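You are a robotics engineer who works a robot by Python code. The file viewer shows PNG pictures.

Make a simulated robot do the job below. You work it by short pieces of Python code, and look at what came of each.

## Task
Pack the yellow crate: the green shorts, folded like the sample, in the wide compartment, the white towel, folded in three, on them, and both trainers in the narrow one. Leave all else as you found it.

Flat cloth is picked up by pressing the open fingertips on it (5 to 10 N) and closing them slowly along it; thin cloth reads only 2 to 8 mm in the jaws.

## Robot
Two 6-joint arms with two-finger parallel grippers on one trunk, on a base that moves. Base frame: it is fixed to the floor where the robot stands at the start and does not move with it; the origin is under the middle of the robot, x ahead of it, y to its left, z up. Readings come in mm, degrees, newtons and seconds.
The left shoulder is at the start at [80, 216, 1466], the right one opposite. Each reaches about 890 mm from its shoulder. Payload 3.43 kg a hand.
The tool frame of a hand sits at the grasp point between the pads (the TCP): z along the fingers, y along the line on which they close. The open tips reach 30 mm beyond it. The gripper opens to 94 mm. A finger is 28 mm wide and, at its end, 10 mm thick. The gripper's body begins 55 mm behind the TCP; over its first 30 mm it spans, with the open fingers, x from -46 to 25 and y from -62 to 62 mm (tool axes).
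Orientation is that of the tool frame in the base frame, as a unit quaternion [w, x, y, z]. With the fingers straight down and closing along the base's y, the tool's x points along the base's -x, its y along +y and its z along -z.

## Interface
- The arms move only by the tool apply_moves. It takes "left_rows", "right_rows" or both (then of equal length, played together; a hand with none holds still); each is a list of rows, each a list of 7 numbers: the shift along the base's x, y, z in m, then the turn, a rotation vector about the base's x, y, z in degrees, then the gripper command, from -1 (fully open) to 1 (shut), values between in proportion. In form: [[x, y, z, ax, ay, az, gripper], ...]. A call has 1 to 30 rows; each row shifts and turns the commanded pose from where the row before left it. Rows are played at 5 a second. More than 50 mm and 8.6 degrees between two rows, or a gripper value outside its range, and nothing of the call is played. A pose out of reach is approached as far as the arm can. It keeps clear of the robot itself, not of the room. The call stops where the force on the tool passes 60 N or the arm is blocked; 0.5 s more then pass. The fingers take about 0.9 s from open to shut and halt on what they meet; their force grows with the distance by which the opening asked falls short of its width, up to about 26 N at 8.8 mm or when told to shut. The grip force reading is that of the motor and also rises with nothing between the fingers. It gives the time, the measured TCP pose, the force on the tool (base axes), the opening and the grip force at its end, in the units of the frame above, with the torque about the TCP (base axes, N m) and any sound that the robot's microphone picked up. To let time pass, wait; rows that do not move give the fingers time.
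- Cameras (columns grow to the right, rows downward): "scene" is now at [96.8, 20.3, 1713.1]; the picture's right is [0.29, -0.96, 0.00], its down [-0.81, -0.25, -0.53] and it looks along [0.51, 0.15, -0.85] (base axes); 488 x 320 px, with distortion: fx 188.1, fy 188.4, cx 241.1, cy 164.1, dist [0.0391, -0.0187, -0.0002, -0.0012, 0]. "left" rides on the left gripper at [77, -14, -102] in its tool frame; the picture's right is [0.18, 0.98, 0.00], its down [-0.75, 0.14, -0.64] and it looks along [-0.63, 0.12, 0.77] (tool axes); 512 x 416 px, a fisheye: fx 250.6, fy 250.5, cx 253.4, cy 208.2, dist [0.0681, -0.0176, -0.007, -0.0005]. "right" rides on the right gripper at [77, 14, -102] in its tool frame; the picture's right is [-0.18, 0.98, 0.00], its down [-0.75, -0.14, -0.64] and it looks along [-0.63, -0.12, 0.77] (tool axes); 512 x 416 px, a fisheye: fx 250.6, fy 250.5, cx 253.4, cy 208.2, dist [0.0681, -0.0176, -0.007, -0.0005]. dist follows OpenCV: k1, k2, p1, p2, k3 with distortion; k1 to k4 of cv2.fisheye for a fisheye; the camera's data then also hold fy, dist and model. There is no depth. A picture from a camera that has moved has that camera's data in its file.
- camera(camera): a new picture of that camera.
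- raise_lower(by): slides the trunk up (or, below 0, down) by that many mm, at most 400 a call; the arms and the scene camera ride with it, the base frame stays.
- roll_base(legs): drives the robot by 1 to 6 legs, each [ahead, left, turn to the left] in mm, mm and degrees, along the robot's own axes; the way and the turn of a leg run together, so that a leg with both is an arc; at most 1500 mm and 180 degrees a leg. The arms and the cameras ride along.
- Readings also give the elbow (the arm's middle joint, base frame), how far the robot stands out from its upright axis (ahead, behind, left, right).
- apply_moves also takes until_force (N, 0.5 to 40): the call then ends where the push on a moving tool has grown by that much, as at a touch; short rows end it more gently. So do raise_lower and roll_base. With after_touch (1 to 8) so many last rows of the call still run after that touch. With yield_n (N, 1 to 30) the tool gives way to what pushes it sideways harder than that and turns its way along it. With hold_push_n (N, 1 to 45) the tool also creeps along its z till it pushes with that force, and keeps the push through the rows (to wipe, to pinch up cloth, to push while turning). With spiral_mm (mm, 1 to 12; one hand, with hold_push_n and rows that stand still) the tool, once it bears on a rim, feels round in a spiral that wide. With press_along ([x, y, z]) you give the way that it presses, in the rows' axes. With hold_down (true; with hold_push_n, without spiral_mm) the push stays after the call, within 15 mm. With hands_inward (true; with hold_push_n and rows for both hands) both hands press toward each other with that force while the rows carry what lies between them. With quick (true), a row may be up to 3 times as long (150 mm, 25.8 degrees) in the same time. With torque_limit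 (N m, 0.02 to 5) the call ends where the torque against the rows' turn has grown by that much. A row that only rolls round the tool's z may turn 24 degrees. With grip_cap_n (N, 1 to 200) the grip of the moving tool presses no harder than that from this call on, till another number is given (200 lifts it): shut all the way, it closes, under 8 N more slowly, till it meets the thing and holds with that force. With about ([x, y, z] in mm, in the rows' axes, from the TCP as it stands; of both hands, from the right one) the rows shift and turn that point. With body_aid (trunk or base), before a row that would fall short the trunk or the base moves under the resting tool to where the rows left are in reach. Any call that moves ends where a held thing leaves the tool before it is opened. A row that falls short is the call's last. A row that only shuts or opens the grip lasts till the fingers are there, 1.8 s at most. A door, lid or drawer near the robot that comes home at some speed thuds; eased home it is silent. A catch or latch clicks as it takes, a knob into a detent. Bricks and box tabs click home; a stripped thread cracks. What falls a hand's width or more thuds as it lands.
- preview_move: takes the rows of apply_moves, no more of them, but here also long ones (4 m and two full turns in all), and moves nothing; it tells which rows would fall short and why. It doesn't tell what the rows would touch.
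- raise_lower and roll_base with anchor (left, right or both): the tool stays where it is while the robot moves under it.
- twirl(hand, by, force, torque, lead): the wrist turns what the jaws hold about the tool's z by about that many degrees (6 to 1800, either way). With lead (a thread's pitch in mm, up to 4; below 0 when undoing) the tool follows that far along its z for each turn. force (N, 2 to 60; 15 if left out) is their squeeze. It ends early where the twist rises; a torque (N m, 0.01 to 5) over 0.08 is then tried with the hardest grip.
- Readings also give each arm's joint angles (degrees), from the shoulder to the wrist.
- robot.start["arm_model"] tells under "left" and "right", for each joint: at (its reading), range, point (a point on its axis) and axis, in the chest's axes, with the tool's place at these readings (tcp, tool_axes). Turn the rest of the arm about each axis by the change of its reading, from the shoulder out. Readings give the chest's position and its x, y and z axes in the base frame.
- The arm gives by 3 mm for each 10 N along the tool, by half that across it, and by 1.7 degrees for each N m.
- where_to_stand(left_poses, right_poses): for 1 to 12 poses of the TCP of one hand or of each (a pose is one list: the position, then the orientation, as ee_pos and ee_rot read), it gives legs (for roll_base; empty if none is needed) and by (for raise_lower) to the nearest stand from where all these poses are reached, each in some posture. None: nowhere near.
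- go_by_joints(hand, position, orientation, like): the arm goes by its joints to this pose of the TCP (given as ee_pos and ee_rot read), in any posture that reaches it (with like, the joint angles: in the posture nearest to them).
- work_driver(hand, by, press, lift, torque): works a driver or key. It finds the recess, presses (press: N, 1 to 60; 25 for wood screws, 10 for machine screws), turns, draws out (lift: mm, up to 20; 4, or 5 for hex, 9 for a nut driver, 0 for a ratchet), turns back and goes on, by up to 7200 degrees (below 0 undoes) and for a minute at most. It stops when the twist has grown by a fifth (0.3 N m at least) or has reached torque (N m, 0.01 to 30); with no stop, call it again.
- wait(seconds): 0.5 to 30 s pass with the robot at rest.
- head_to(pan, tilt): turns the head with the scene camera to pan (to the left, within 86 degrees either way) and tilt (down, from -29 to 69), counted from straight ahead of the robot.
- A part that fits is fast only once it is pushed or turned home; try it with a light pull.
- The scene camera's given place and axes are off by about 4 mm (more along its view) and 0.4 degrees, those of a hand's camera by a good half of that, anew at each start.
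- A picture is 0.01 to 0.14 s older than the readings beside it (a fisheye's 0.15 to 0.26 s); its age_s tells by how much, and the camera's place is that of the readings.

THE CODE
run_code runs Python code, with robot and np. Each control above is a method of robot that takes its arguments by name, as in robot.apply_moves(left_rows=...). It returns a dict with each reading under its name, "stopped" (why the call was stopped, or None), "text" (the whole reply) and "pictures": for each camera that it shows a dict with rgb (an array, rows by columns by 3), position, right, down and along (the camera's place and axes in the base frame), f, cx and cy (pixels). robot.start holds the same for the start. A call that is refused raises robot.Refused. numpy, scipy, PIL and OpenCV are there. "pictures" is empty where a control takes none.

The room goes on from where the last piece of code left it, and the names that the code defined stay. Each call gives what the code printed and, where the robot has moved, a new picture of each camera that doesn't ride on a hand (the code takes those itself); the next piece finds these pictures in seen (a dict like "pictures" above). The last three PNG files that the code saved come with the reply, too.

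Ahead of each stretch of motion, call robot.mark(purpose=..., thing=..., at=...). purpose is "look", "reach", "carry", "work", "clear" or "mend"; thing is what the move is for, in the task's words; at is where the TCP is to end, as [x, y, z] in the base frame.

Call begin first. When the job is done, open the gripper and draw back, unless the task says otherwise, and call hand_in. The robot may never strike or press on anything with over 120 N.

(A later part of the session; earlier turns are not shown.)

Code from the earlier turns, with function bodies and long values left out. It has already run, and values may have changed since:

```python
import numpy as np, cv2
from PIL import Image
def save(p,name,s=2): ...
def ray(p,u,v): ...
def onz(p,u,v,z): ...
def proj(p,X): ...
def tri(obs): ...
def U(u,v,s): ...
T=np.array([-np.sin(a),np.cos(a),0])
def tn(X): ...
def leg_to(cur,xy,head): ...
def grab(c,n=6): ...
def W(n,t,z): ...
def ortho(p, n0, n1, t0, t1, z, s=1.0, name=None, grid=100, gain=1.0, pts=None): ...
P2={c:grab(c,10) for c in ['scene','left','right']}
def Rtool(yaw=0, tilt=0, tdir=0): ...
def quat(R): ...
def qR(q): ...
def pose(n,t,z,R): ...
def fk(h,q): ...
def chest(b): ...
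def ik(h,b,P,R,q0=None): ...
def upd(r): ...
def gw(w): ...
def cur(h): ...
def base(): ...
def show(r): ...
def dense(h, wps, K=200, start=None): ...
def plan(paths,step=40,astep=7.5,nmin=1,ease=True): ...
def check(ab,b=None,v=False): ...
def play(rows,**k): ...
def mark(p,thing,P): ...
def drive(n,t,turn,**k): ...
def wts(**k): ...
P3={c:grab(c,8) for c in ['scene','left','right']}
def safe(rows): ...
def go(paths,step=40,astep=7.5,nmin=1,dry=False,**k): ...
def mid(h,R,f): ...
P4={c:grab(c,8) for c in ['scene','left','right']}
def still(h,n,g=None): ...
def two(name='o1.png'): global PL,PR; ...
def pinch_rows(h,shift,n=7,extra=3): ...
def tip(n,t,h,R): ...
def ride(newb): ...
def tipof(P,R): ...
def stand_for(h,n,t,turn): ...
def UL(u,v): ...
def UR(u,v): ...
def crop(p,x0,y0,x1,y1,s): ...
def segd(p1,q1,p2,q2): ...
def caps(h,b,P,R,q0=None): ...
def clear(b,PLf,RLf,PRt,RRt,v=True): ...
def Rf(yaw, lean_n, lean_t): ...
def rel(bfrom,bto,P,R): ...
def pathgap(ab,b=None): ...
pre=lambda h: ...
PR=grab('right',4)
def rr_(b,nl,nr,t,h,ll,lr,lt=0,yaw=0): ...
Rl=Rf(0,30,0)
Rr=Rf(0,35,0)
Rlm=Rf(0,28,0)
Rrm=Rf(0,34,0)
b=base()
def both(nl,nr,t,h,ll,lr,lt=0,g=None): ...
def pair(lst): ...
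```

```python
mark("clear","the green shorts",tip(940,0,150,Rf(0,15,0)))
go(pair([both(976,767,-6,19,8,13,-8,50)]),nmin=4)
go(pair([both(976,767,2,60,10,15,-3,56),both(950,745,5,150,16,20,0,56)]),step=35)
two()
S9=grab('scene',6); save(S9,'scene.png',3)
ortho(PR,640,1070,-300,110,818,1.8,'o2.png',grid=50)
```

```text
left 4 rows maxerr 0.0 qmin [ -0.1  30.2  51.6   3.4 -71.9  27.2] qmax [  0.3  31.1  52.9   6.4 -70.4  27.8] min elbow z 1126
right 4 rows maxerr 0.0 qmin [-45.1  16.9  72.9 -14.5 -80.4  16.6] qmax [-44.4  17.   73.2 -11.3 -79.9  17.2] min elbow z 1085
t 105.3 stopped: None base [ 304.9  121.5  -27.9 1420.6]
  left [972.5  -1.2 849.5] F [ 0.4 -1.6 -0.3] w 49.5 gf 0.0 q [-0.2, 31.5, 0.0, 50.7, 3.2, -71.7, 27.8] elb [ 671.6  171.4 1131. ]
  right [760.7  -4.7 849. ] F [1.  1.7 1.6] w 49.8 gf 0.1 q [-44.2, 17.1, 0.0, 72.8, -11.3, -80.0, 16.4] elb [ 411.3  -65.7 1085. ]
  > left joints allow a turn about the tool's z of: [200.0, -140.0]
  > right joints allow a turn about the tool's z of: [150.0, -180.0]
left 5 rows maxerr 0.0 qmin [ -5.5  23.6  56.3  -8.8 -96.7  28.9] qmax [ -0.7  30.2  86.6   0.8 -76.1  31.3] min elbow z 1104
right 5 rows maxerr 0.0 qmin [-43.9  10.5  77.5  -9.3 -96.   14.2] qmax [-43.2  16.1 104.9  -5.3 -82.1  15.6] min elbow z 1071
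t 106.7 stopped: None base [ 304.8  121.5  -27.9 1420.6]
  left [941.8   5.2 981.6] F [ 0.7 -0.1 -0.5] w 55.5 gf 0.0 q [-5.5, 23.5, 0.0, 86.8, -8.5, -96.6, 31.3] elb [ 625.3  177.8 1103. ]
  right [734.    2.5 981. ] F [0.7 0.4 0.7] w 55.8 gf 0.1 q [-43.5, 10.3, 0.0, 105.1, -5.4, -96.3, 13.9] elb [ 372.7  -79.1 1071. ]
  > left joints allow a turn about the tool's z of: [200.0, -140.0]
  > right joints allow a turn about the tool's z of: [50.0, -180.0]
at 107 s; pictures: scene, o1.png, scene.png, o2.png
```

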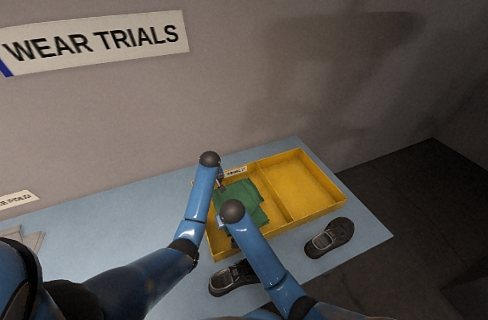

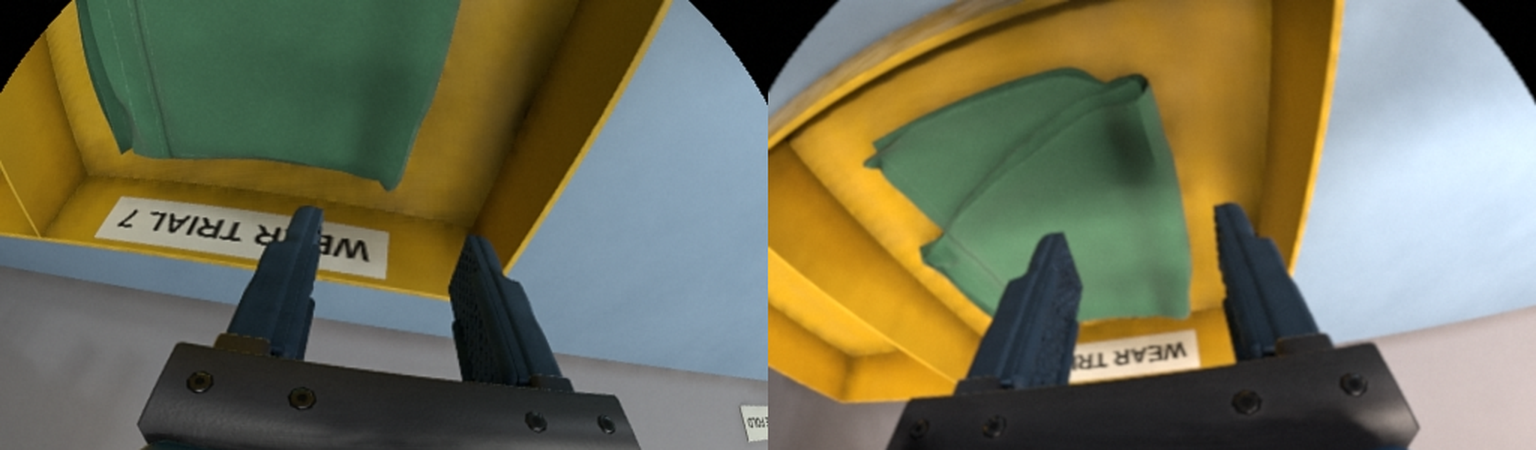

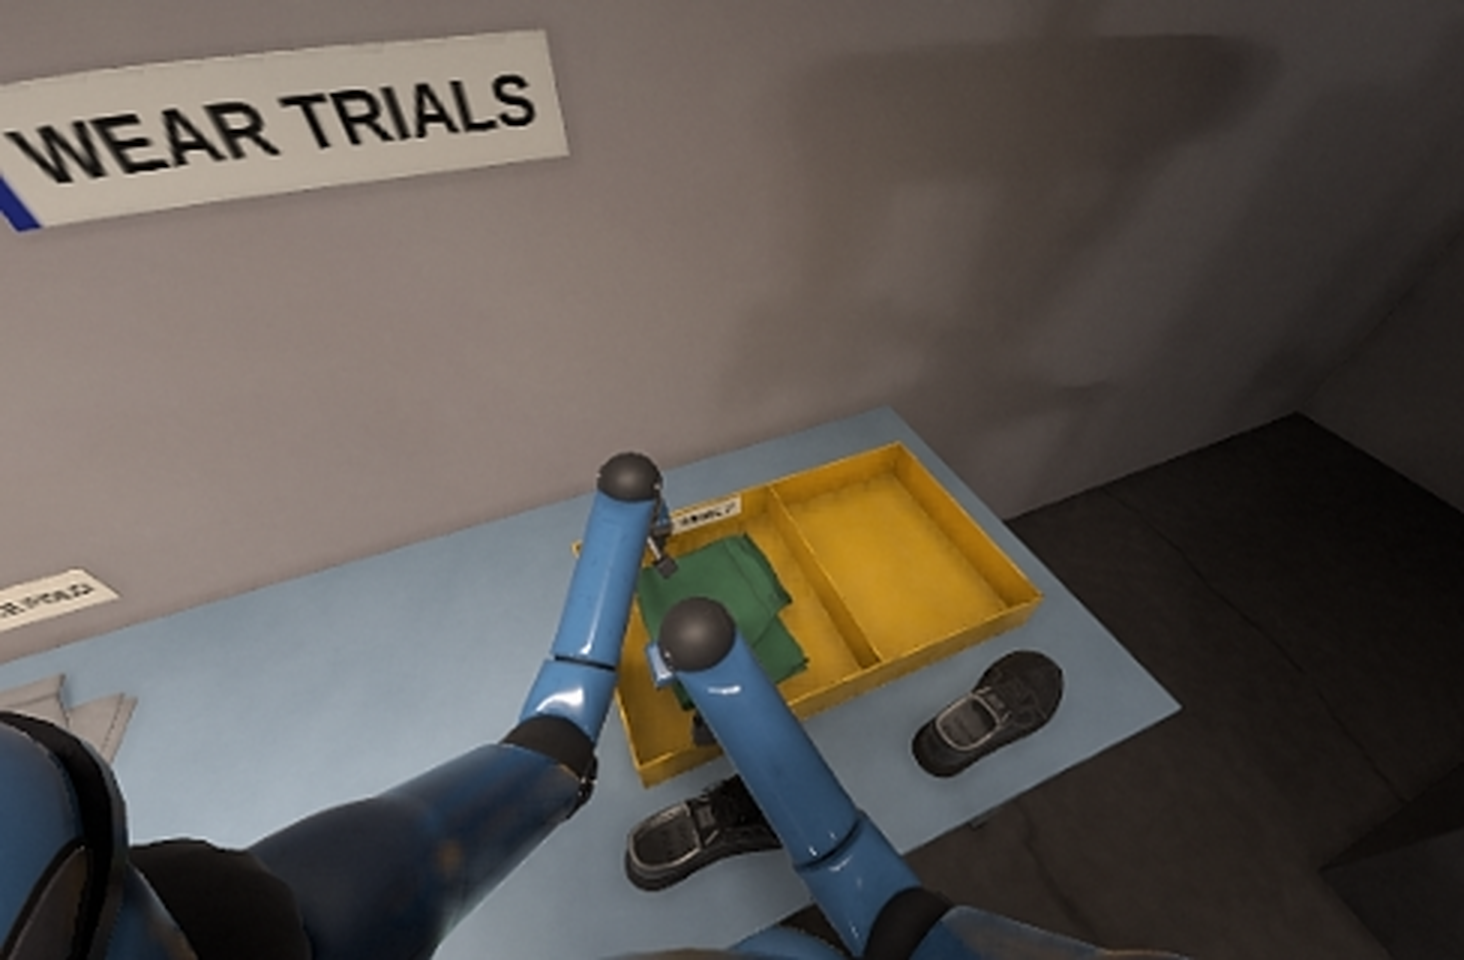

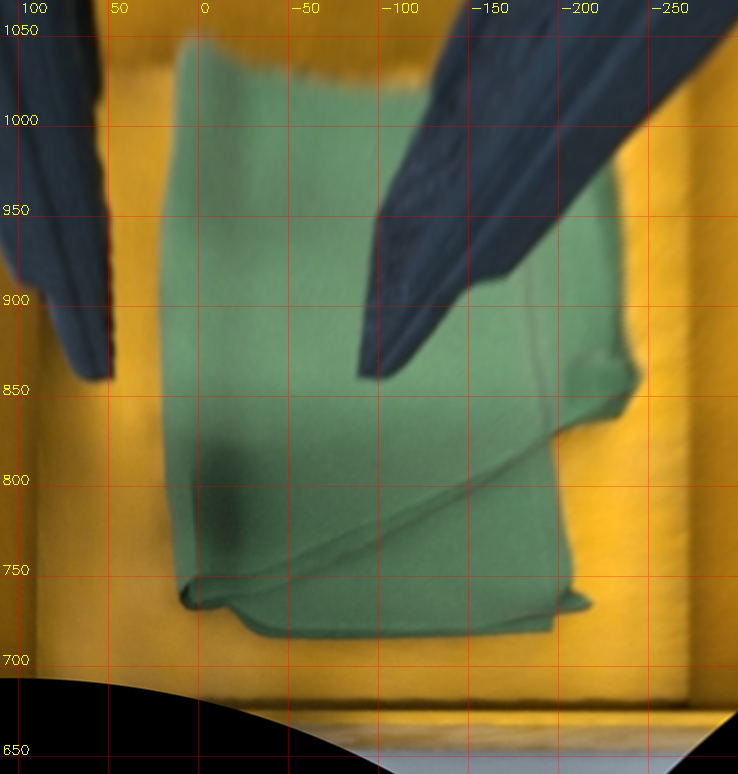

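```python
p=P3['left']
c=crop(p,260,75,495,215,6).astype(float); c=np.clip((c-90)*1.75,0,255).astype(np.uint8); Image.fromarray(c).save('a.png')
im=ortho(p,480,840,780,1140,812,3,grid=50); Image.fromarray(np.clip((im.astype(float)-70)*1.5,0,255).astype(np.uint8)).save('o2.png')
Image.fromarray(np.hstack([crop(P4['left'],320,170,410,270,7),crop(P2['left'],300,180,470,280,7)[:,300:]])).save('b.png')
```

```text
at 107 s; pictures: a.png, o2.png, b.png
```

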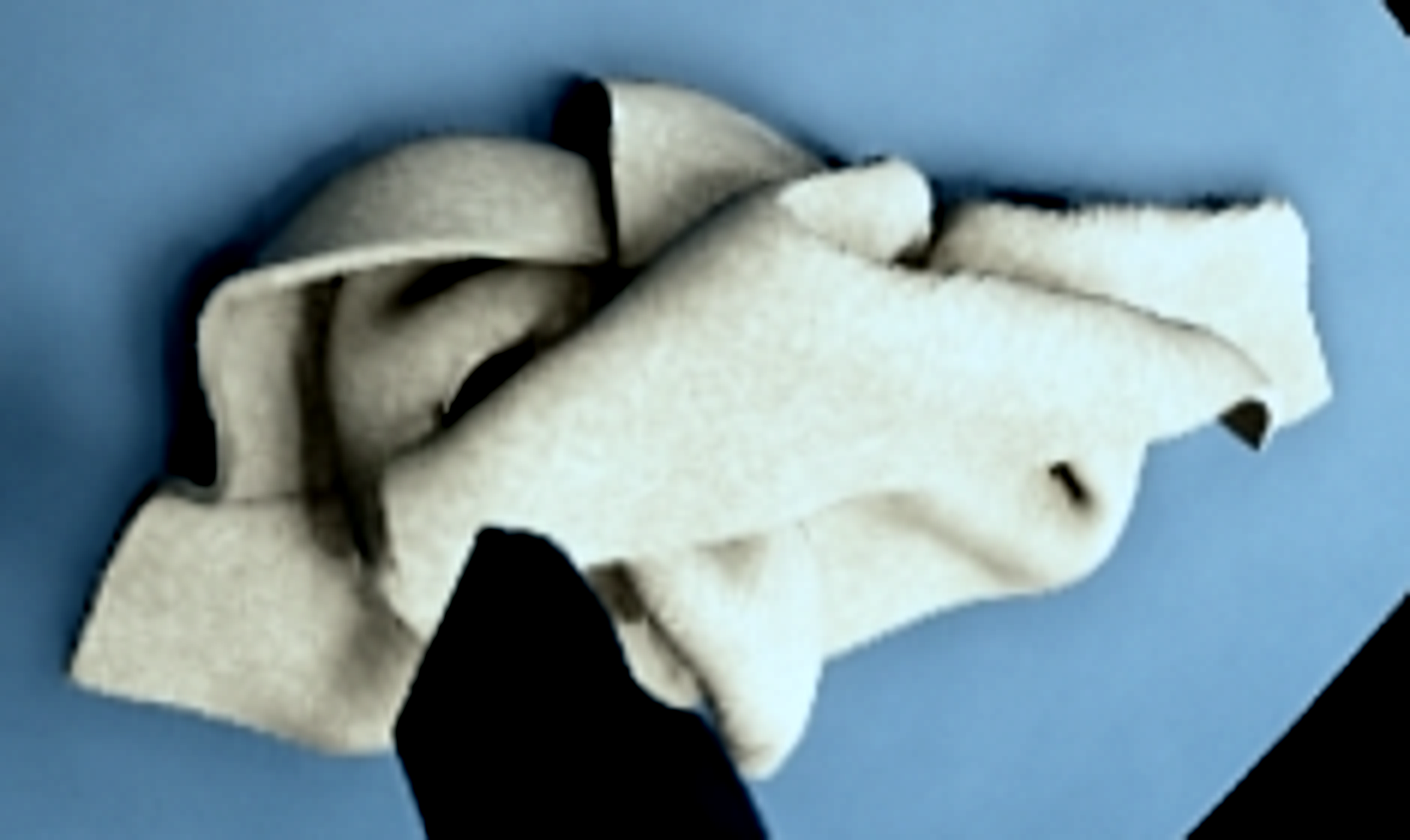

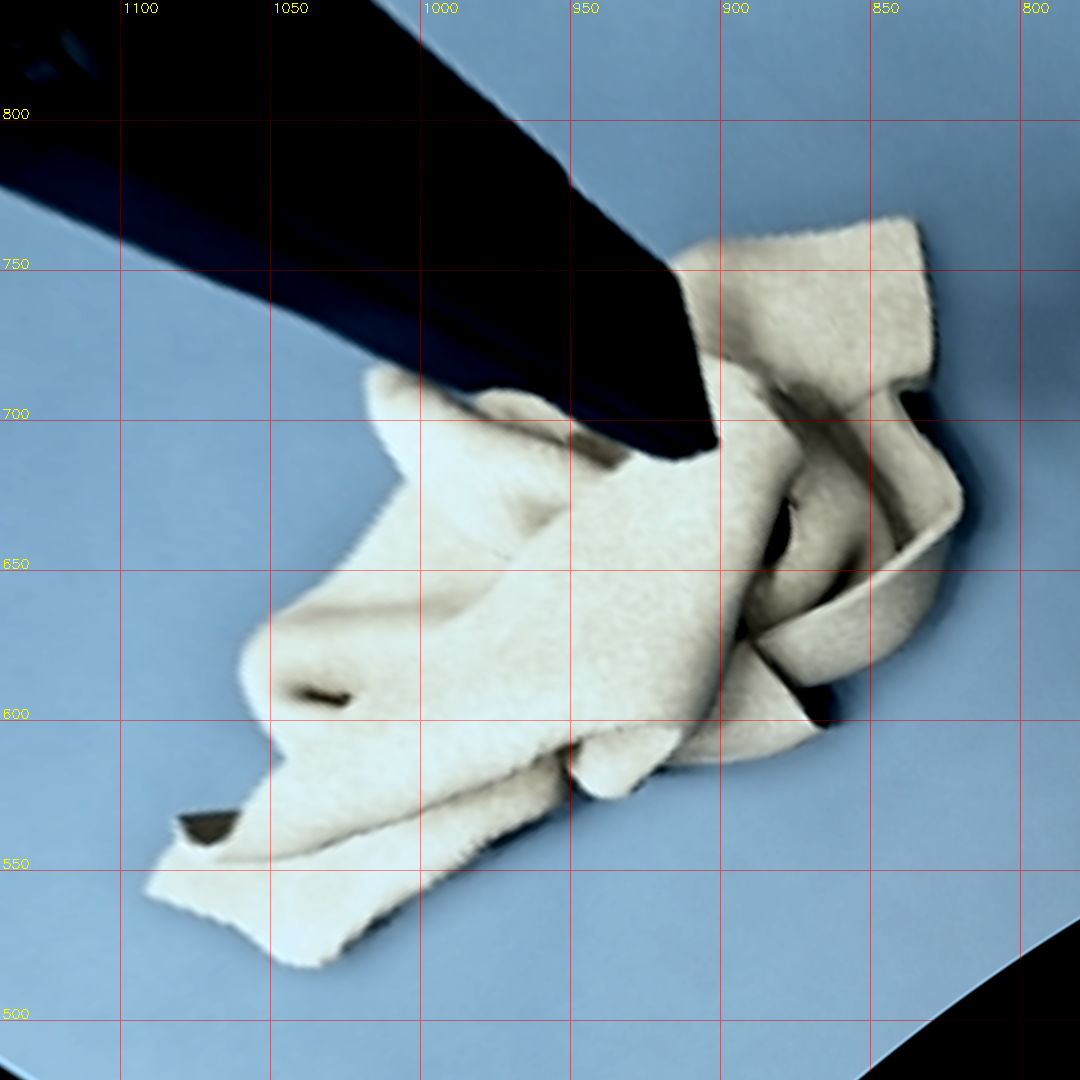

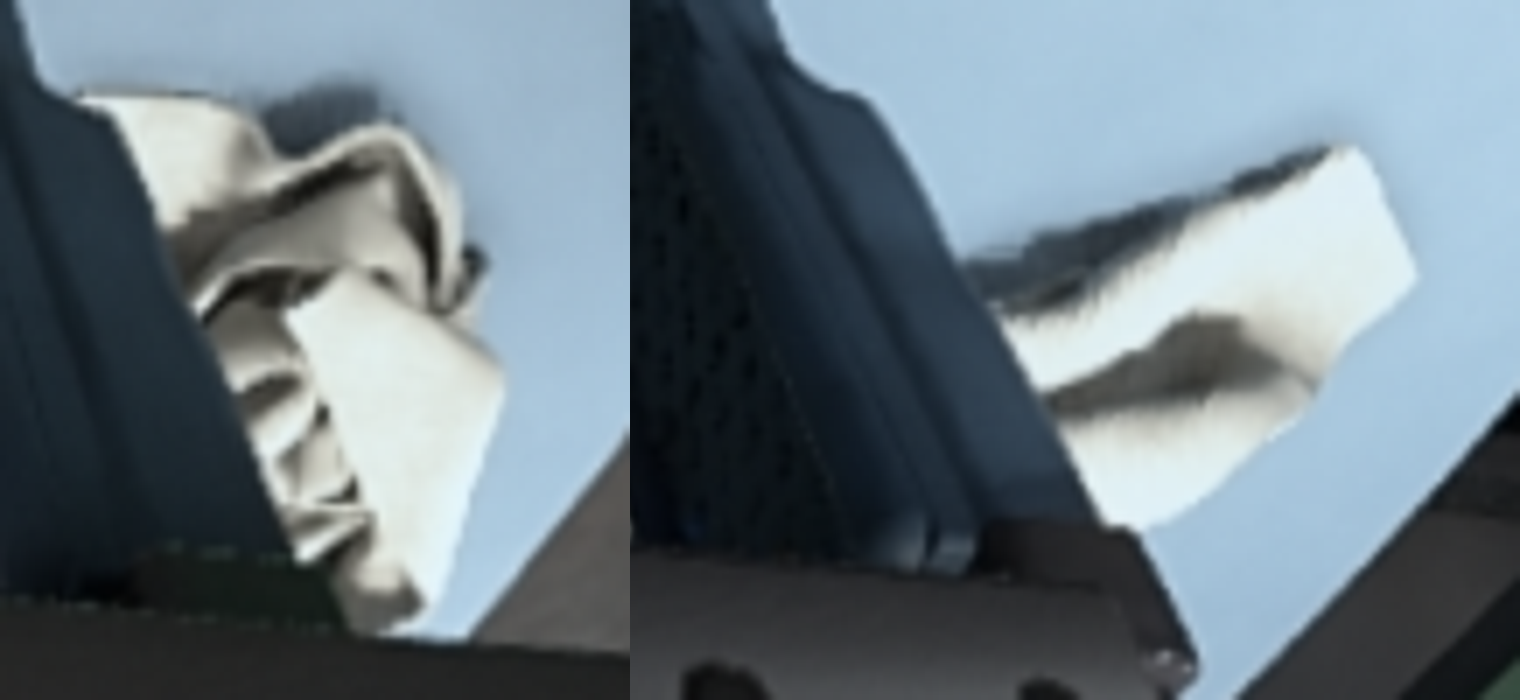

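```python
B3=(170,900,0,base()[3])
Rl=Rf(0,12,0);Rr=Rf(0,8,0)
tl=rel(B3,base(),tip(600,1040,160,Rl),Rl); tr=rel(B3,base(),tip(735,820,160,Rr),Rr)
print(tn(tl[0]),tn(tr[0]))
paths={'left':[(tl[0],tl[1],46)],'right':[(tr[0],tr[1],46)]}
rows,ab=plan(paths); g=pathgap(ab); print(g); check(ab)
if min(g)>10 and safe(rows):
    mark("reach","the white towel",tip(735,820,160,Rr))
    play(rows); drive(*B3[:3])
    PL=grab('left',8);PR=grab('right',8);PS=grab('scene',8)
    T1=(PL,PR,PS)
    save(PL,'left.png',2);save(PR,'right.png',2);save(PS,'scene.png',3)
```

```text
[744.8  46.9 992.3] [ 763.  -211.7  992.7]
[41, 11, 33, 37, 67, 114, 128]
left 7 rows maxerr 0.0 qmin [ -14.1   -2.5   91.1   -8.  -110.1   12.7] qmax [ -5.9  20.9 124.2  -3.1 -98.3  29.1] min elbow z 1057
right 7 rows maxerr 0.0 qmin [ -40.9   10.8   92.8   -4.9 -106.8   13.9] qmax [-16.7  21.6 104.9  -2.4 -97.4  15.8] min elbow z 1072
t 108.8 stopped: None base [ 304.9  121.5  -27.9 1420.6]
  left [744.9  46.4 992.9] F [ 1.5 -0.5 -0.4] w 45.6 gf 0.2 q [-14.6, -2.2, 0.0, 124.2, -3.6, -110.5, 12.8] elb [ 493.9  260.  1057. ]
  right [ 763.9 -211.5  993. ] F [-0.3  0.3 -0.4] w 46.8 gf 0.0 q [-16.6, 21.7, 0.0, 93.0, -2.4, -107.0, 16.3] elb [ 439.8 -138.7 1098. ]
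  > left joints allow a turn about the tool's z of: [180.0, -160.0]
  > right joints allow a turn about the tool's z of: [150.0, -180.0]
t 114.1 stopped: None base [ 166.9  896.6    0.1 1420.6]
  left [ 594.1 1035.4  992.6] F [0.9 0.3 0.4] w 45.6 gf 0.1 q [-14.6, -2.2, 0.0, 124.1, -3.6, -110.5, 12.8] elb [ 272.5 1106.3 1057. ]
  right [730.2 815.7 993.1] F [1.2 0.3 1.5] w 46.8 gf 0.0 q [-16.6, 21.6, 0.0, 93.0, -2.4, -107.0, 16.3] elb [ 410.   728.6 1098. ]
at 114 s; pictures: scene, left.png, right.png, scene.png
```

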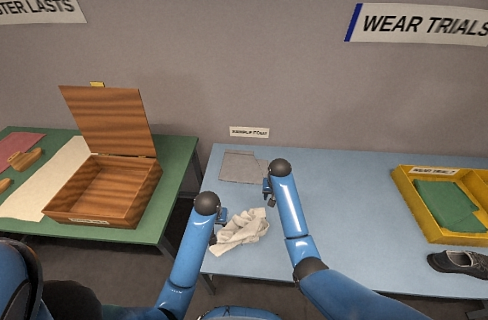

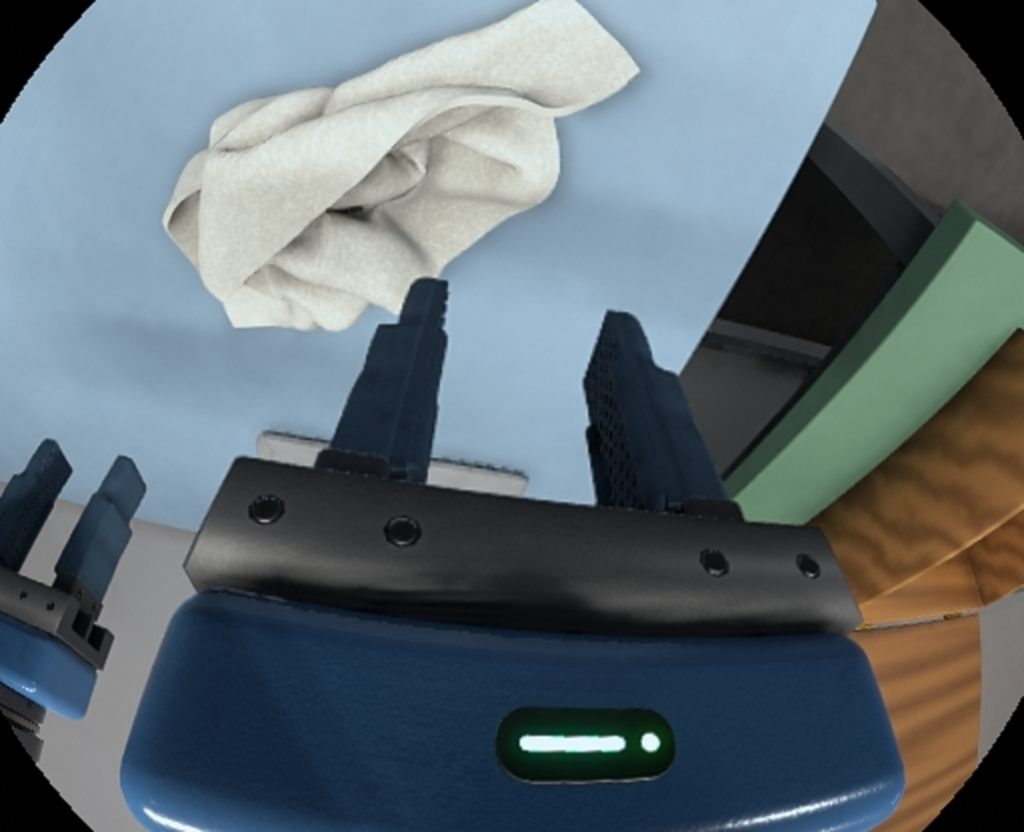

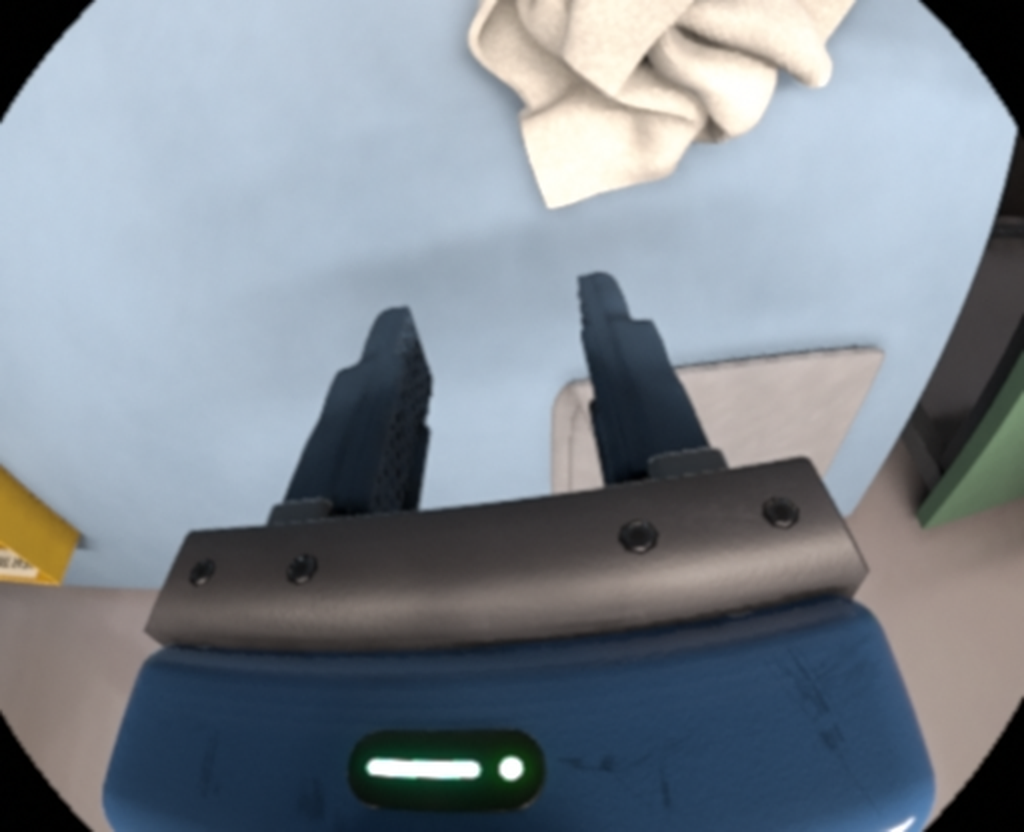

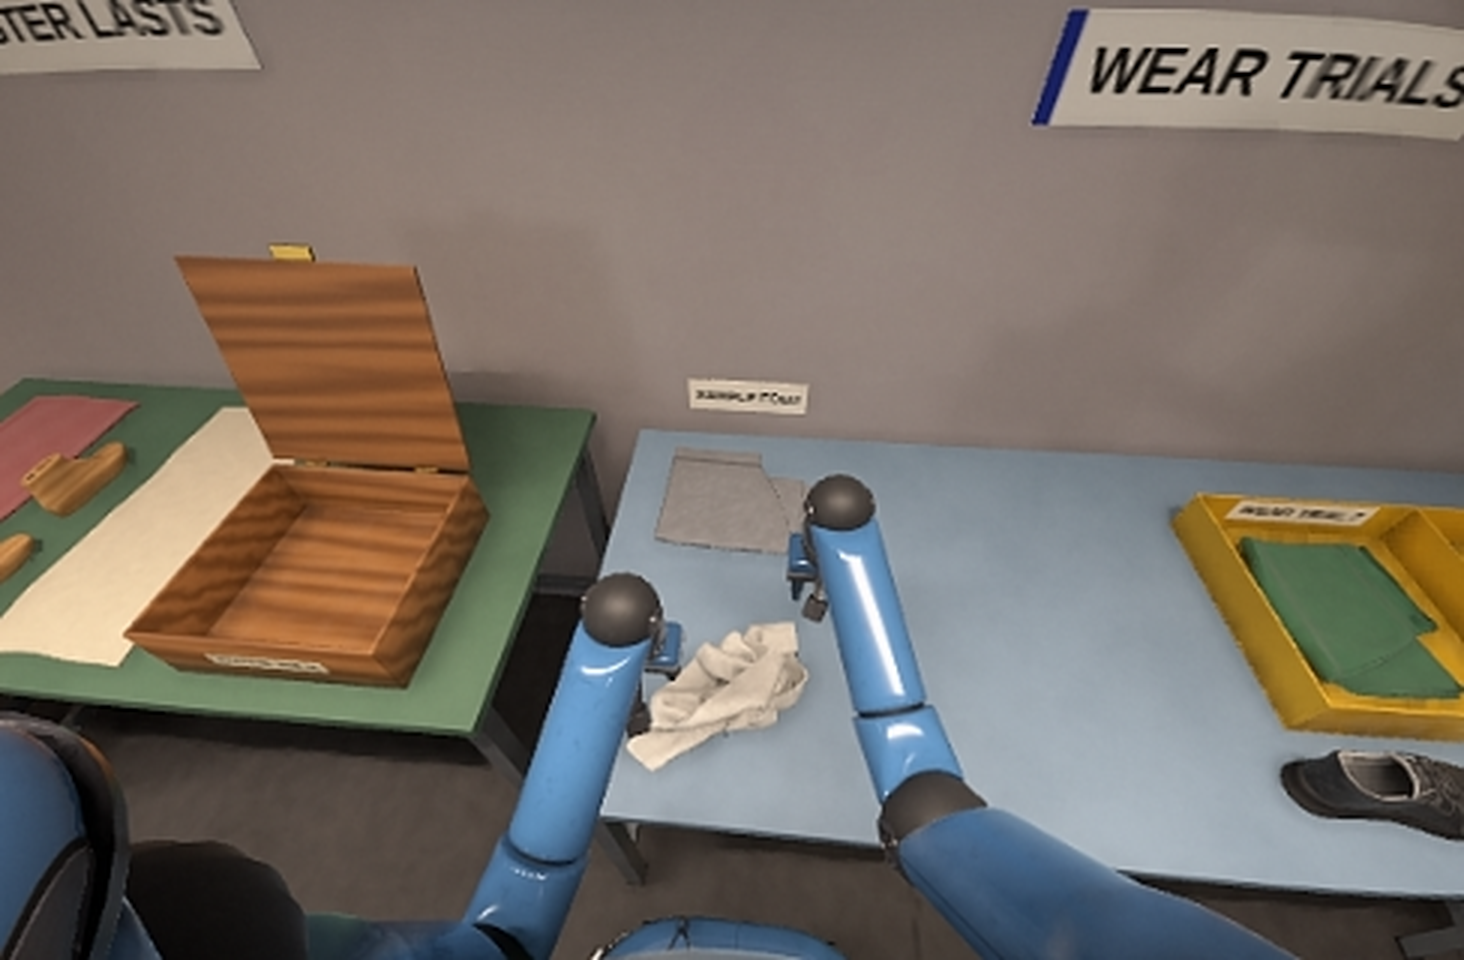

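```python
def enh(c,lo=100,g=1.8): return np.clip((c.astype(float)-lo)*g,0,255).astype(np.uint8)
Image.fromarray(enh(crop(PL,75,0,330,175,6))).save('a.png')
Image.fromarray(enh(crop(PR,225,0,435,115,7),120,1.8)).save('b.png')
for n,o in dict(C=[(PL,*U(243,285,2)),(PR,*U(610,97,2))],A=[(PL,*U(233,327,2)),(PR,*U(549,208,2)),(P3['left'],*U(544,376,2))],B=[(PL,*U(640,70,2)),(P3['left'],*U(964,282,2)),(P2['left'],*U(911,439,2))],
   C2=[(PL,*U(243,285,2)),(PR,*U(610,97,2)),(P4['left'],320+285/7,170+315/7)]).items():
    X,e=tri(o); print(n,tn(X),e)
im=ortho(PL,480,840,780,1140,812,2.6,grid=50); Image.fromarray(enh(im,70,1.5)).save('o2.png')
```

```text
C [704.  874.4 832.7] [0.7, 0.7]
A [771.6 838.5 804.4] [1.6, 2.1, 0.9]
B [ 544.2 1085.   817.9] [0.8, 0.8, 1.2]
C2 [694.3 876.3 848.7] [6.9, 7.2, 5.9]
at 114 s; pictures: a.png, b.png, o2.png
```

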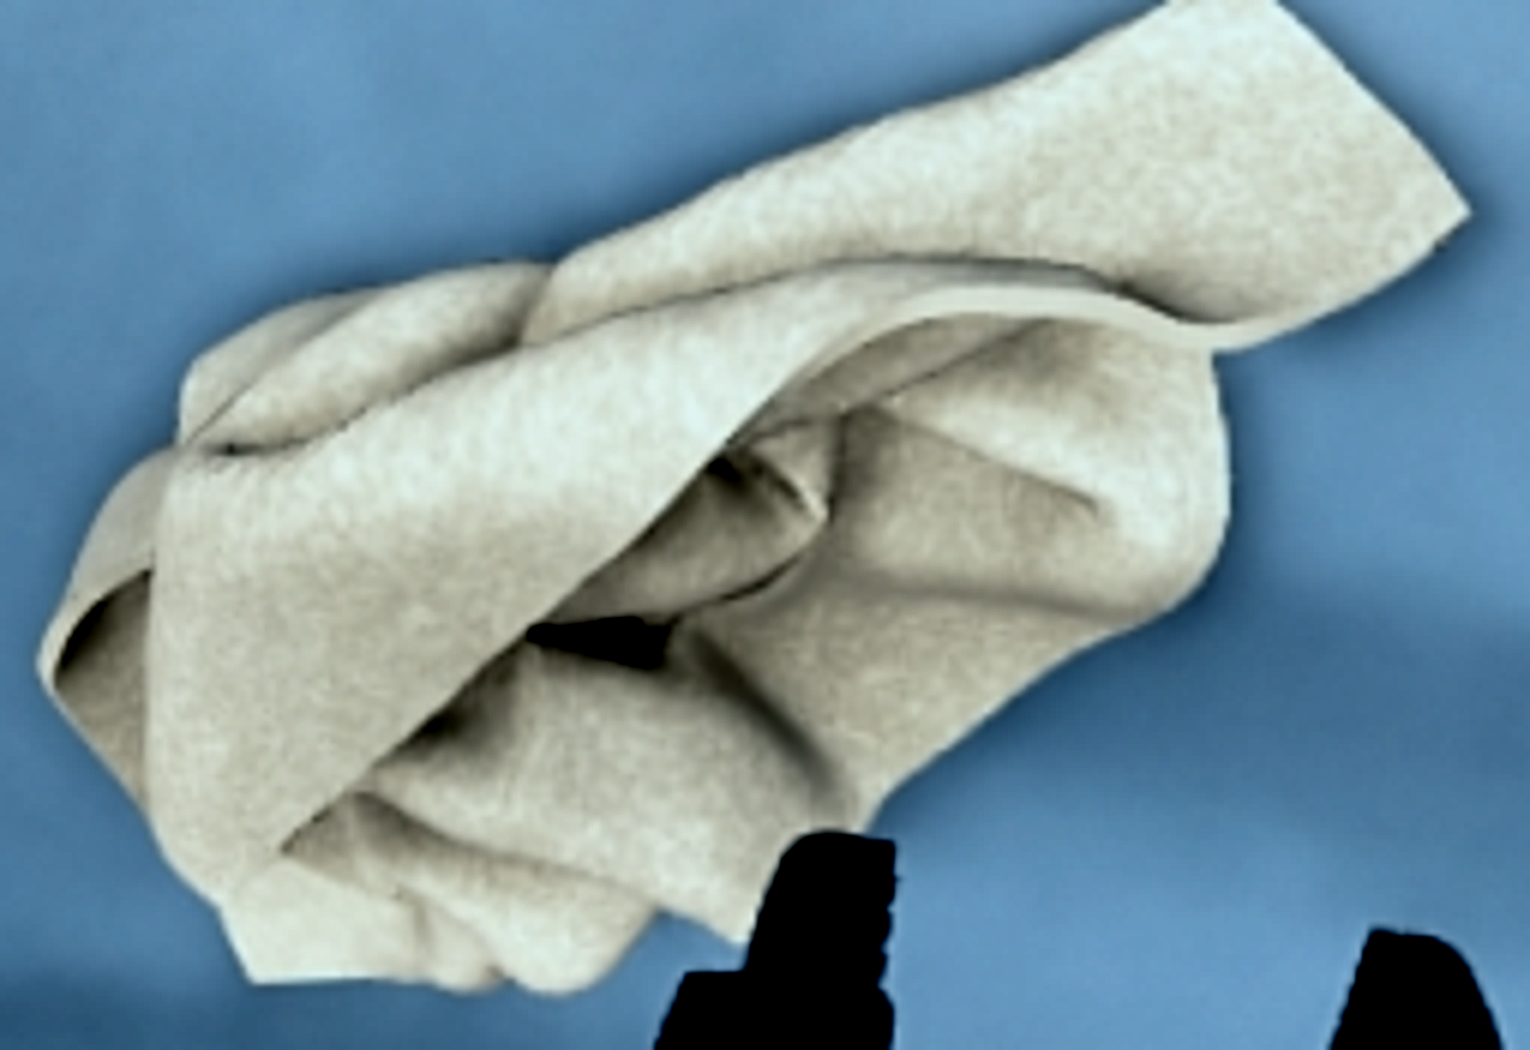

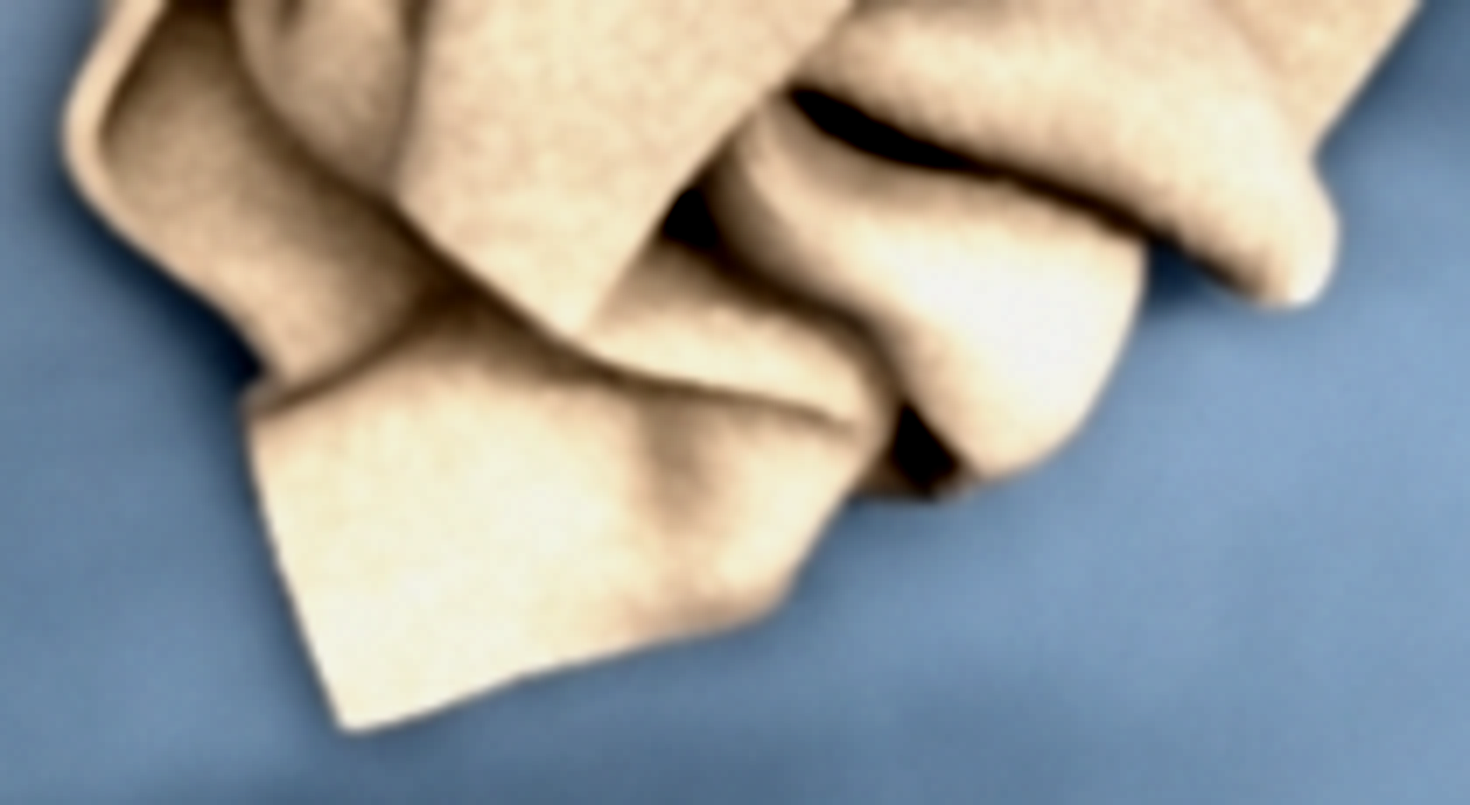

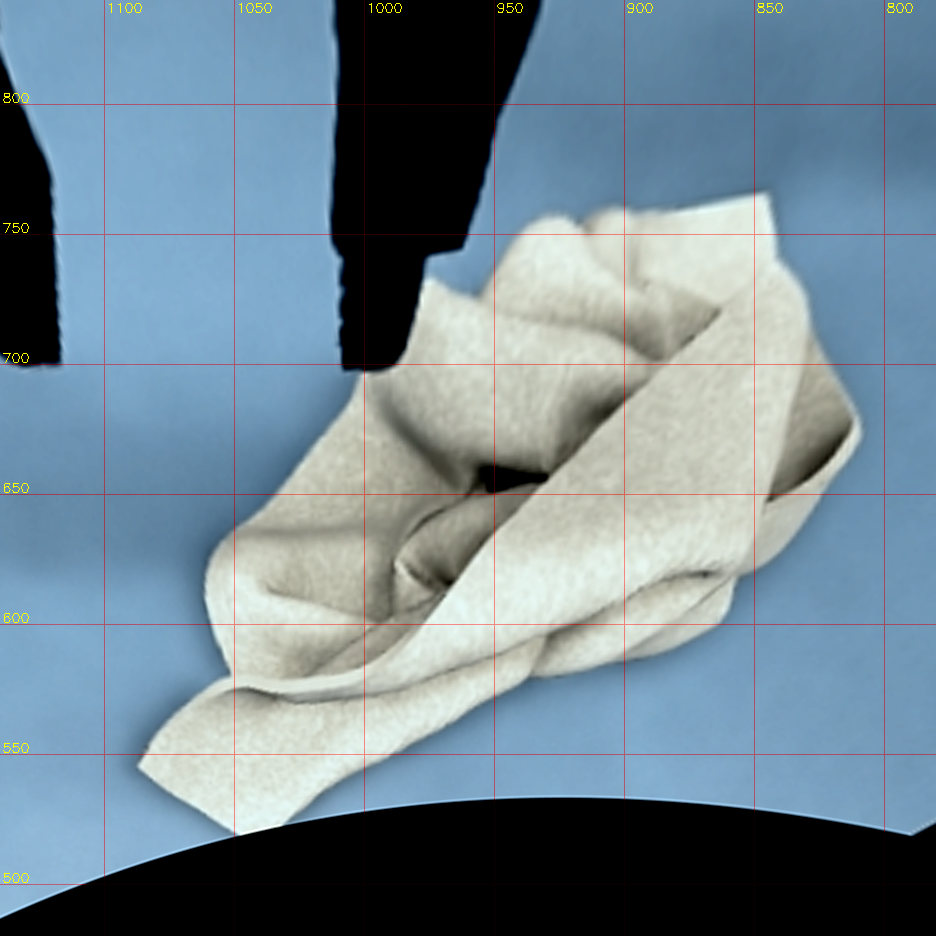

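```python
for n,o in dict(D=[(PR,225+398/7-.4,195/7-.4),(P3['left'],260+385/6-.4,75+462/6-.4)],D2=[(PR,225+398/7-.4,195/7-.4),(P3['left'],260+385/6-.4,75+462/6-.4),(P4['left'],320+340/7,170+270/7)],
  hole=[(PR,225+790/7,70/7),(PL,75+530/6,630/6)], ridge=[(PR,225+860/7,430/7),(PL,75+430/6,930/6)]).items():
    X,e=tri(o); print(n,tn(X),e)
from scipy.ndimage import gaussian_filter as gf
def gray_ortho(p,box,z,s):
    im=ortho(p,*box,z,s,grid=0).astype(np.float32); m=(im[...,0]>im[...,2]*.95)&(im.mean(2)>60); return im.mean(2),m
def sweep(ps,box,zs,s=1.,sig=5):
    sc=[]
    for z in zs:
        I=[gray_ortho(p,box,z,s) for p in ps]; F=[]
        for g,m in I:
            f=gf(g,.8)-gf(g,5); F.append(f/np.sqrt(gf(f*f,sig)+2))
        c=0
        for i in range(len(F)):
            for j in range(i): c=c+gf(F[i]*F[j]*I[i][1]*I[j][1],sig)
        sc.append(c)
    sc=np.array(sc); return np.array(zs)[sc.argmax(0)],sc.max(0)
box=(600,800,800,1000); zs=np.arange(800,890,3.)
Z,C_=sweep([PL,PR,P3['left']],box,zs,1.5,7)
vis=cv2.applyColorMap(((Z-800)/90*255).astype(np.uint8),cv2.COLORMAP_JET)[...,::-1].copy(); vis[C_<.35]//=4
vis=cv2.resize(vis,(600,600),interpolation=cv2.INTER_NEAREST)
for y in range(15,300,30):
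  for x in range(15,300,30):
    if C_[y,x]>.35: cv2.putText(vis,str(int(Z[y,x])),(x*2-14,y*2+4),0,.42,(0,0,0),1)
Image.fromarray(np.vstack([np.hstack([vis,enh(ortho(PR,*box,835,3,grid=25),120,1.7)]),np.hstack([enh(ortho(PL,*box,835,3,grid=25)),enh(ortho(P3['left'],*box,835,3,grid=25))])])).save('a.png')
```

```text
D [677.  854.  846.5] [1.0, 1.0]
D2 [676.8 854.2 848.7] [1.2, 1.6, 1.6]
hole [672.8 922.4 786.8] [1.7, 1.7]
ridge [717.5 912.7 840.4] [2.0, 2.0]
at 114 s; pictures: a.png
```

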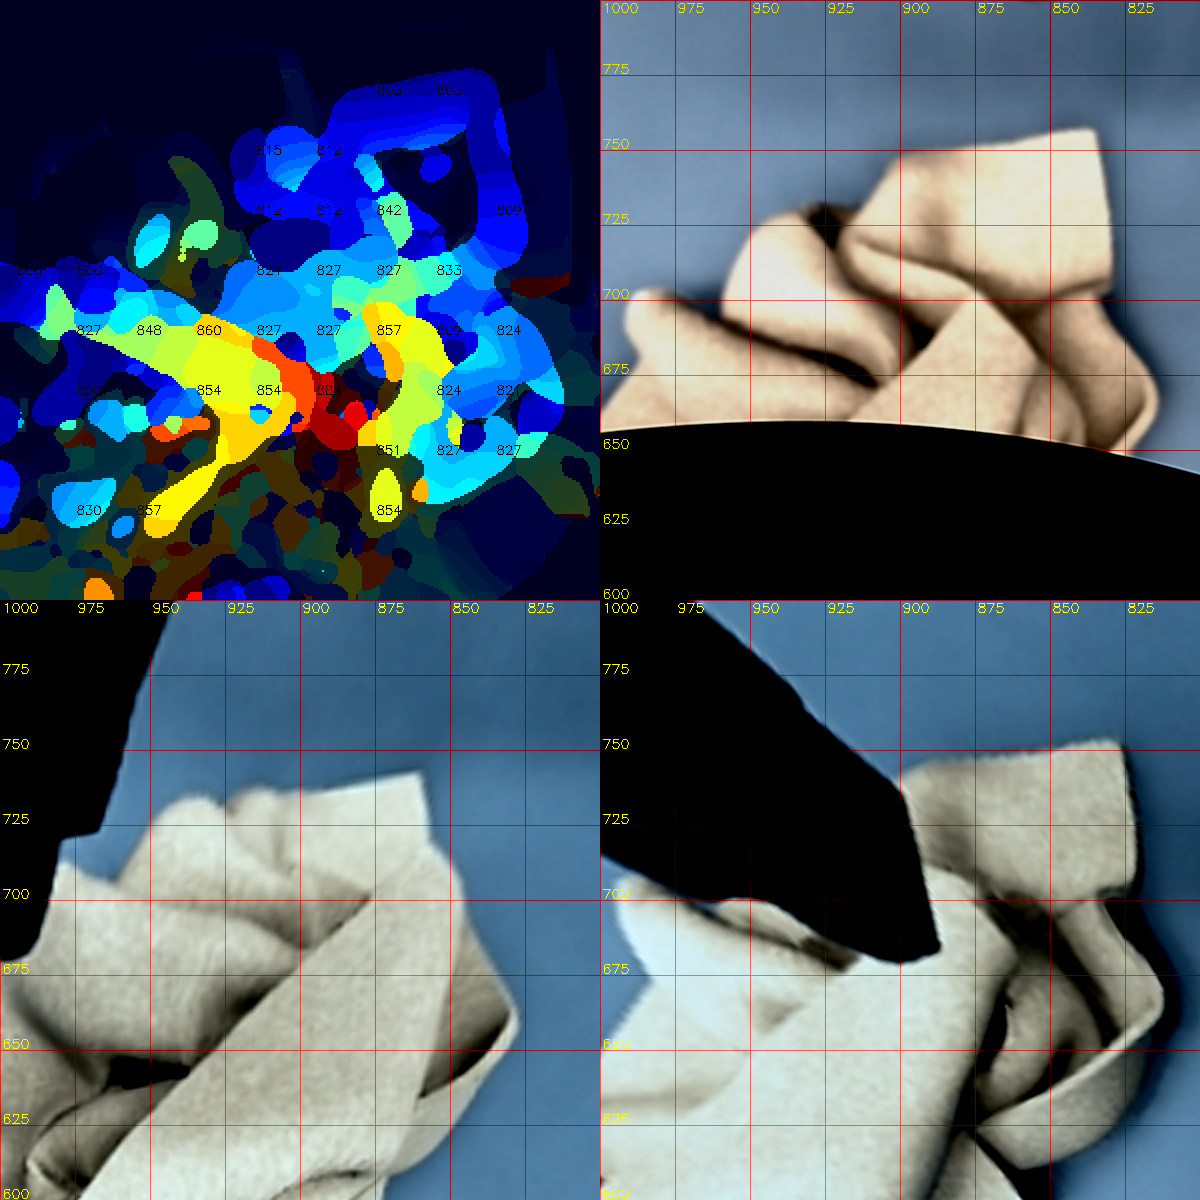

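```python
Rl=Rtool(-49,0);Rr=Rtool(-38,0)
paths={'left':[(tip(549,1060,70,Rl),Rl,38)],'right':[(tip(676,873,88,Rr),Rr,56)]}
rows,ab=plan(paths,step=30); print(pathgap(ab))
mark("reach","the white towel",tip(676,873,88,Rr))
go(paths,step=30)
PL=grab('left',5);PR=grab('right',5)
def foot(h,P,R,w):
    out=[]
    for s in (-1,1):
        for x,y in ((-14,0),(14,0),(14,10),(-14,10)): out.append(tn(P+R@np.array([x,s*(w/2+y),30])))
    return out
im1=ortho(PL,490,640,990,1140,815,4,grid=25,pts=foot('left',*cur('left'),38))
im2=ortho(PR,600,750,800,950,850,4,grid=25,pts=foot('right',*cur('right'),56))
Image.fromarray(enh(np.hstack([im1,im2]),70,1.4)).save('o2.png')
two()
```

```text
[121, 111, 103, 97, 93, 90, 89, 89]
left 8 rows maxerr 0.0 qmin [ -13.9   -7.1  113.    -2.7 -109.9  -39.2] qmax [  -9.9   -2.3  122.9    0.3 -105.9    8.4] min elbow z 1057
right 8 rows maxerr 0.0 qmin [ -24.    18.9   84.3   -2.6 -106.6   20. ] qmax [ -17.1   21.6   91.9    0.  -103.1   62.1] min elbow z 1090
t 116.2 stopped: None base [ 167.   896.3    0.1 1420.6]
  left [ 549.3 1058.7  903.2] F [0.9 0.1 2.3] w 39.6 gf 0.0 q [-9.8, -7.7, 0.0, 113.7, 0.3, -106.0, -39.0] elb [ 239.1 1114.5 1057. ]
  right [676.  871.5 920.7] F [ 1.3 -0.3  1.8] w 57.0 gf 0.0 q [-24.2, 18.5, 0.0, 84.8, 0.1, -103.4, 61.8] elb [ 386.3  742.5 1089. ]
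  > left joints allow a turn about the tool's z of: [130.0, -210.0]
  > right joints allow a turn about the tool's z of: [110.0, -230.0]
at 116 s; pictures: scene, o2.png, o1.png
```

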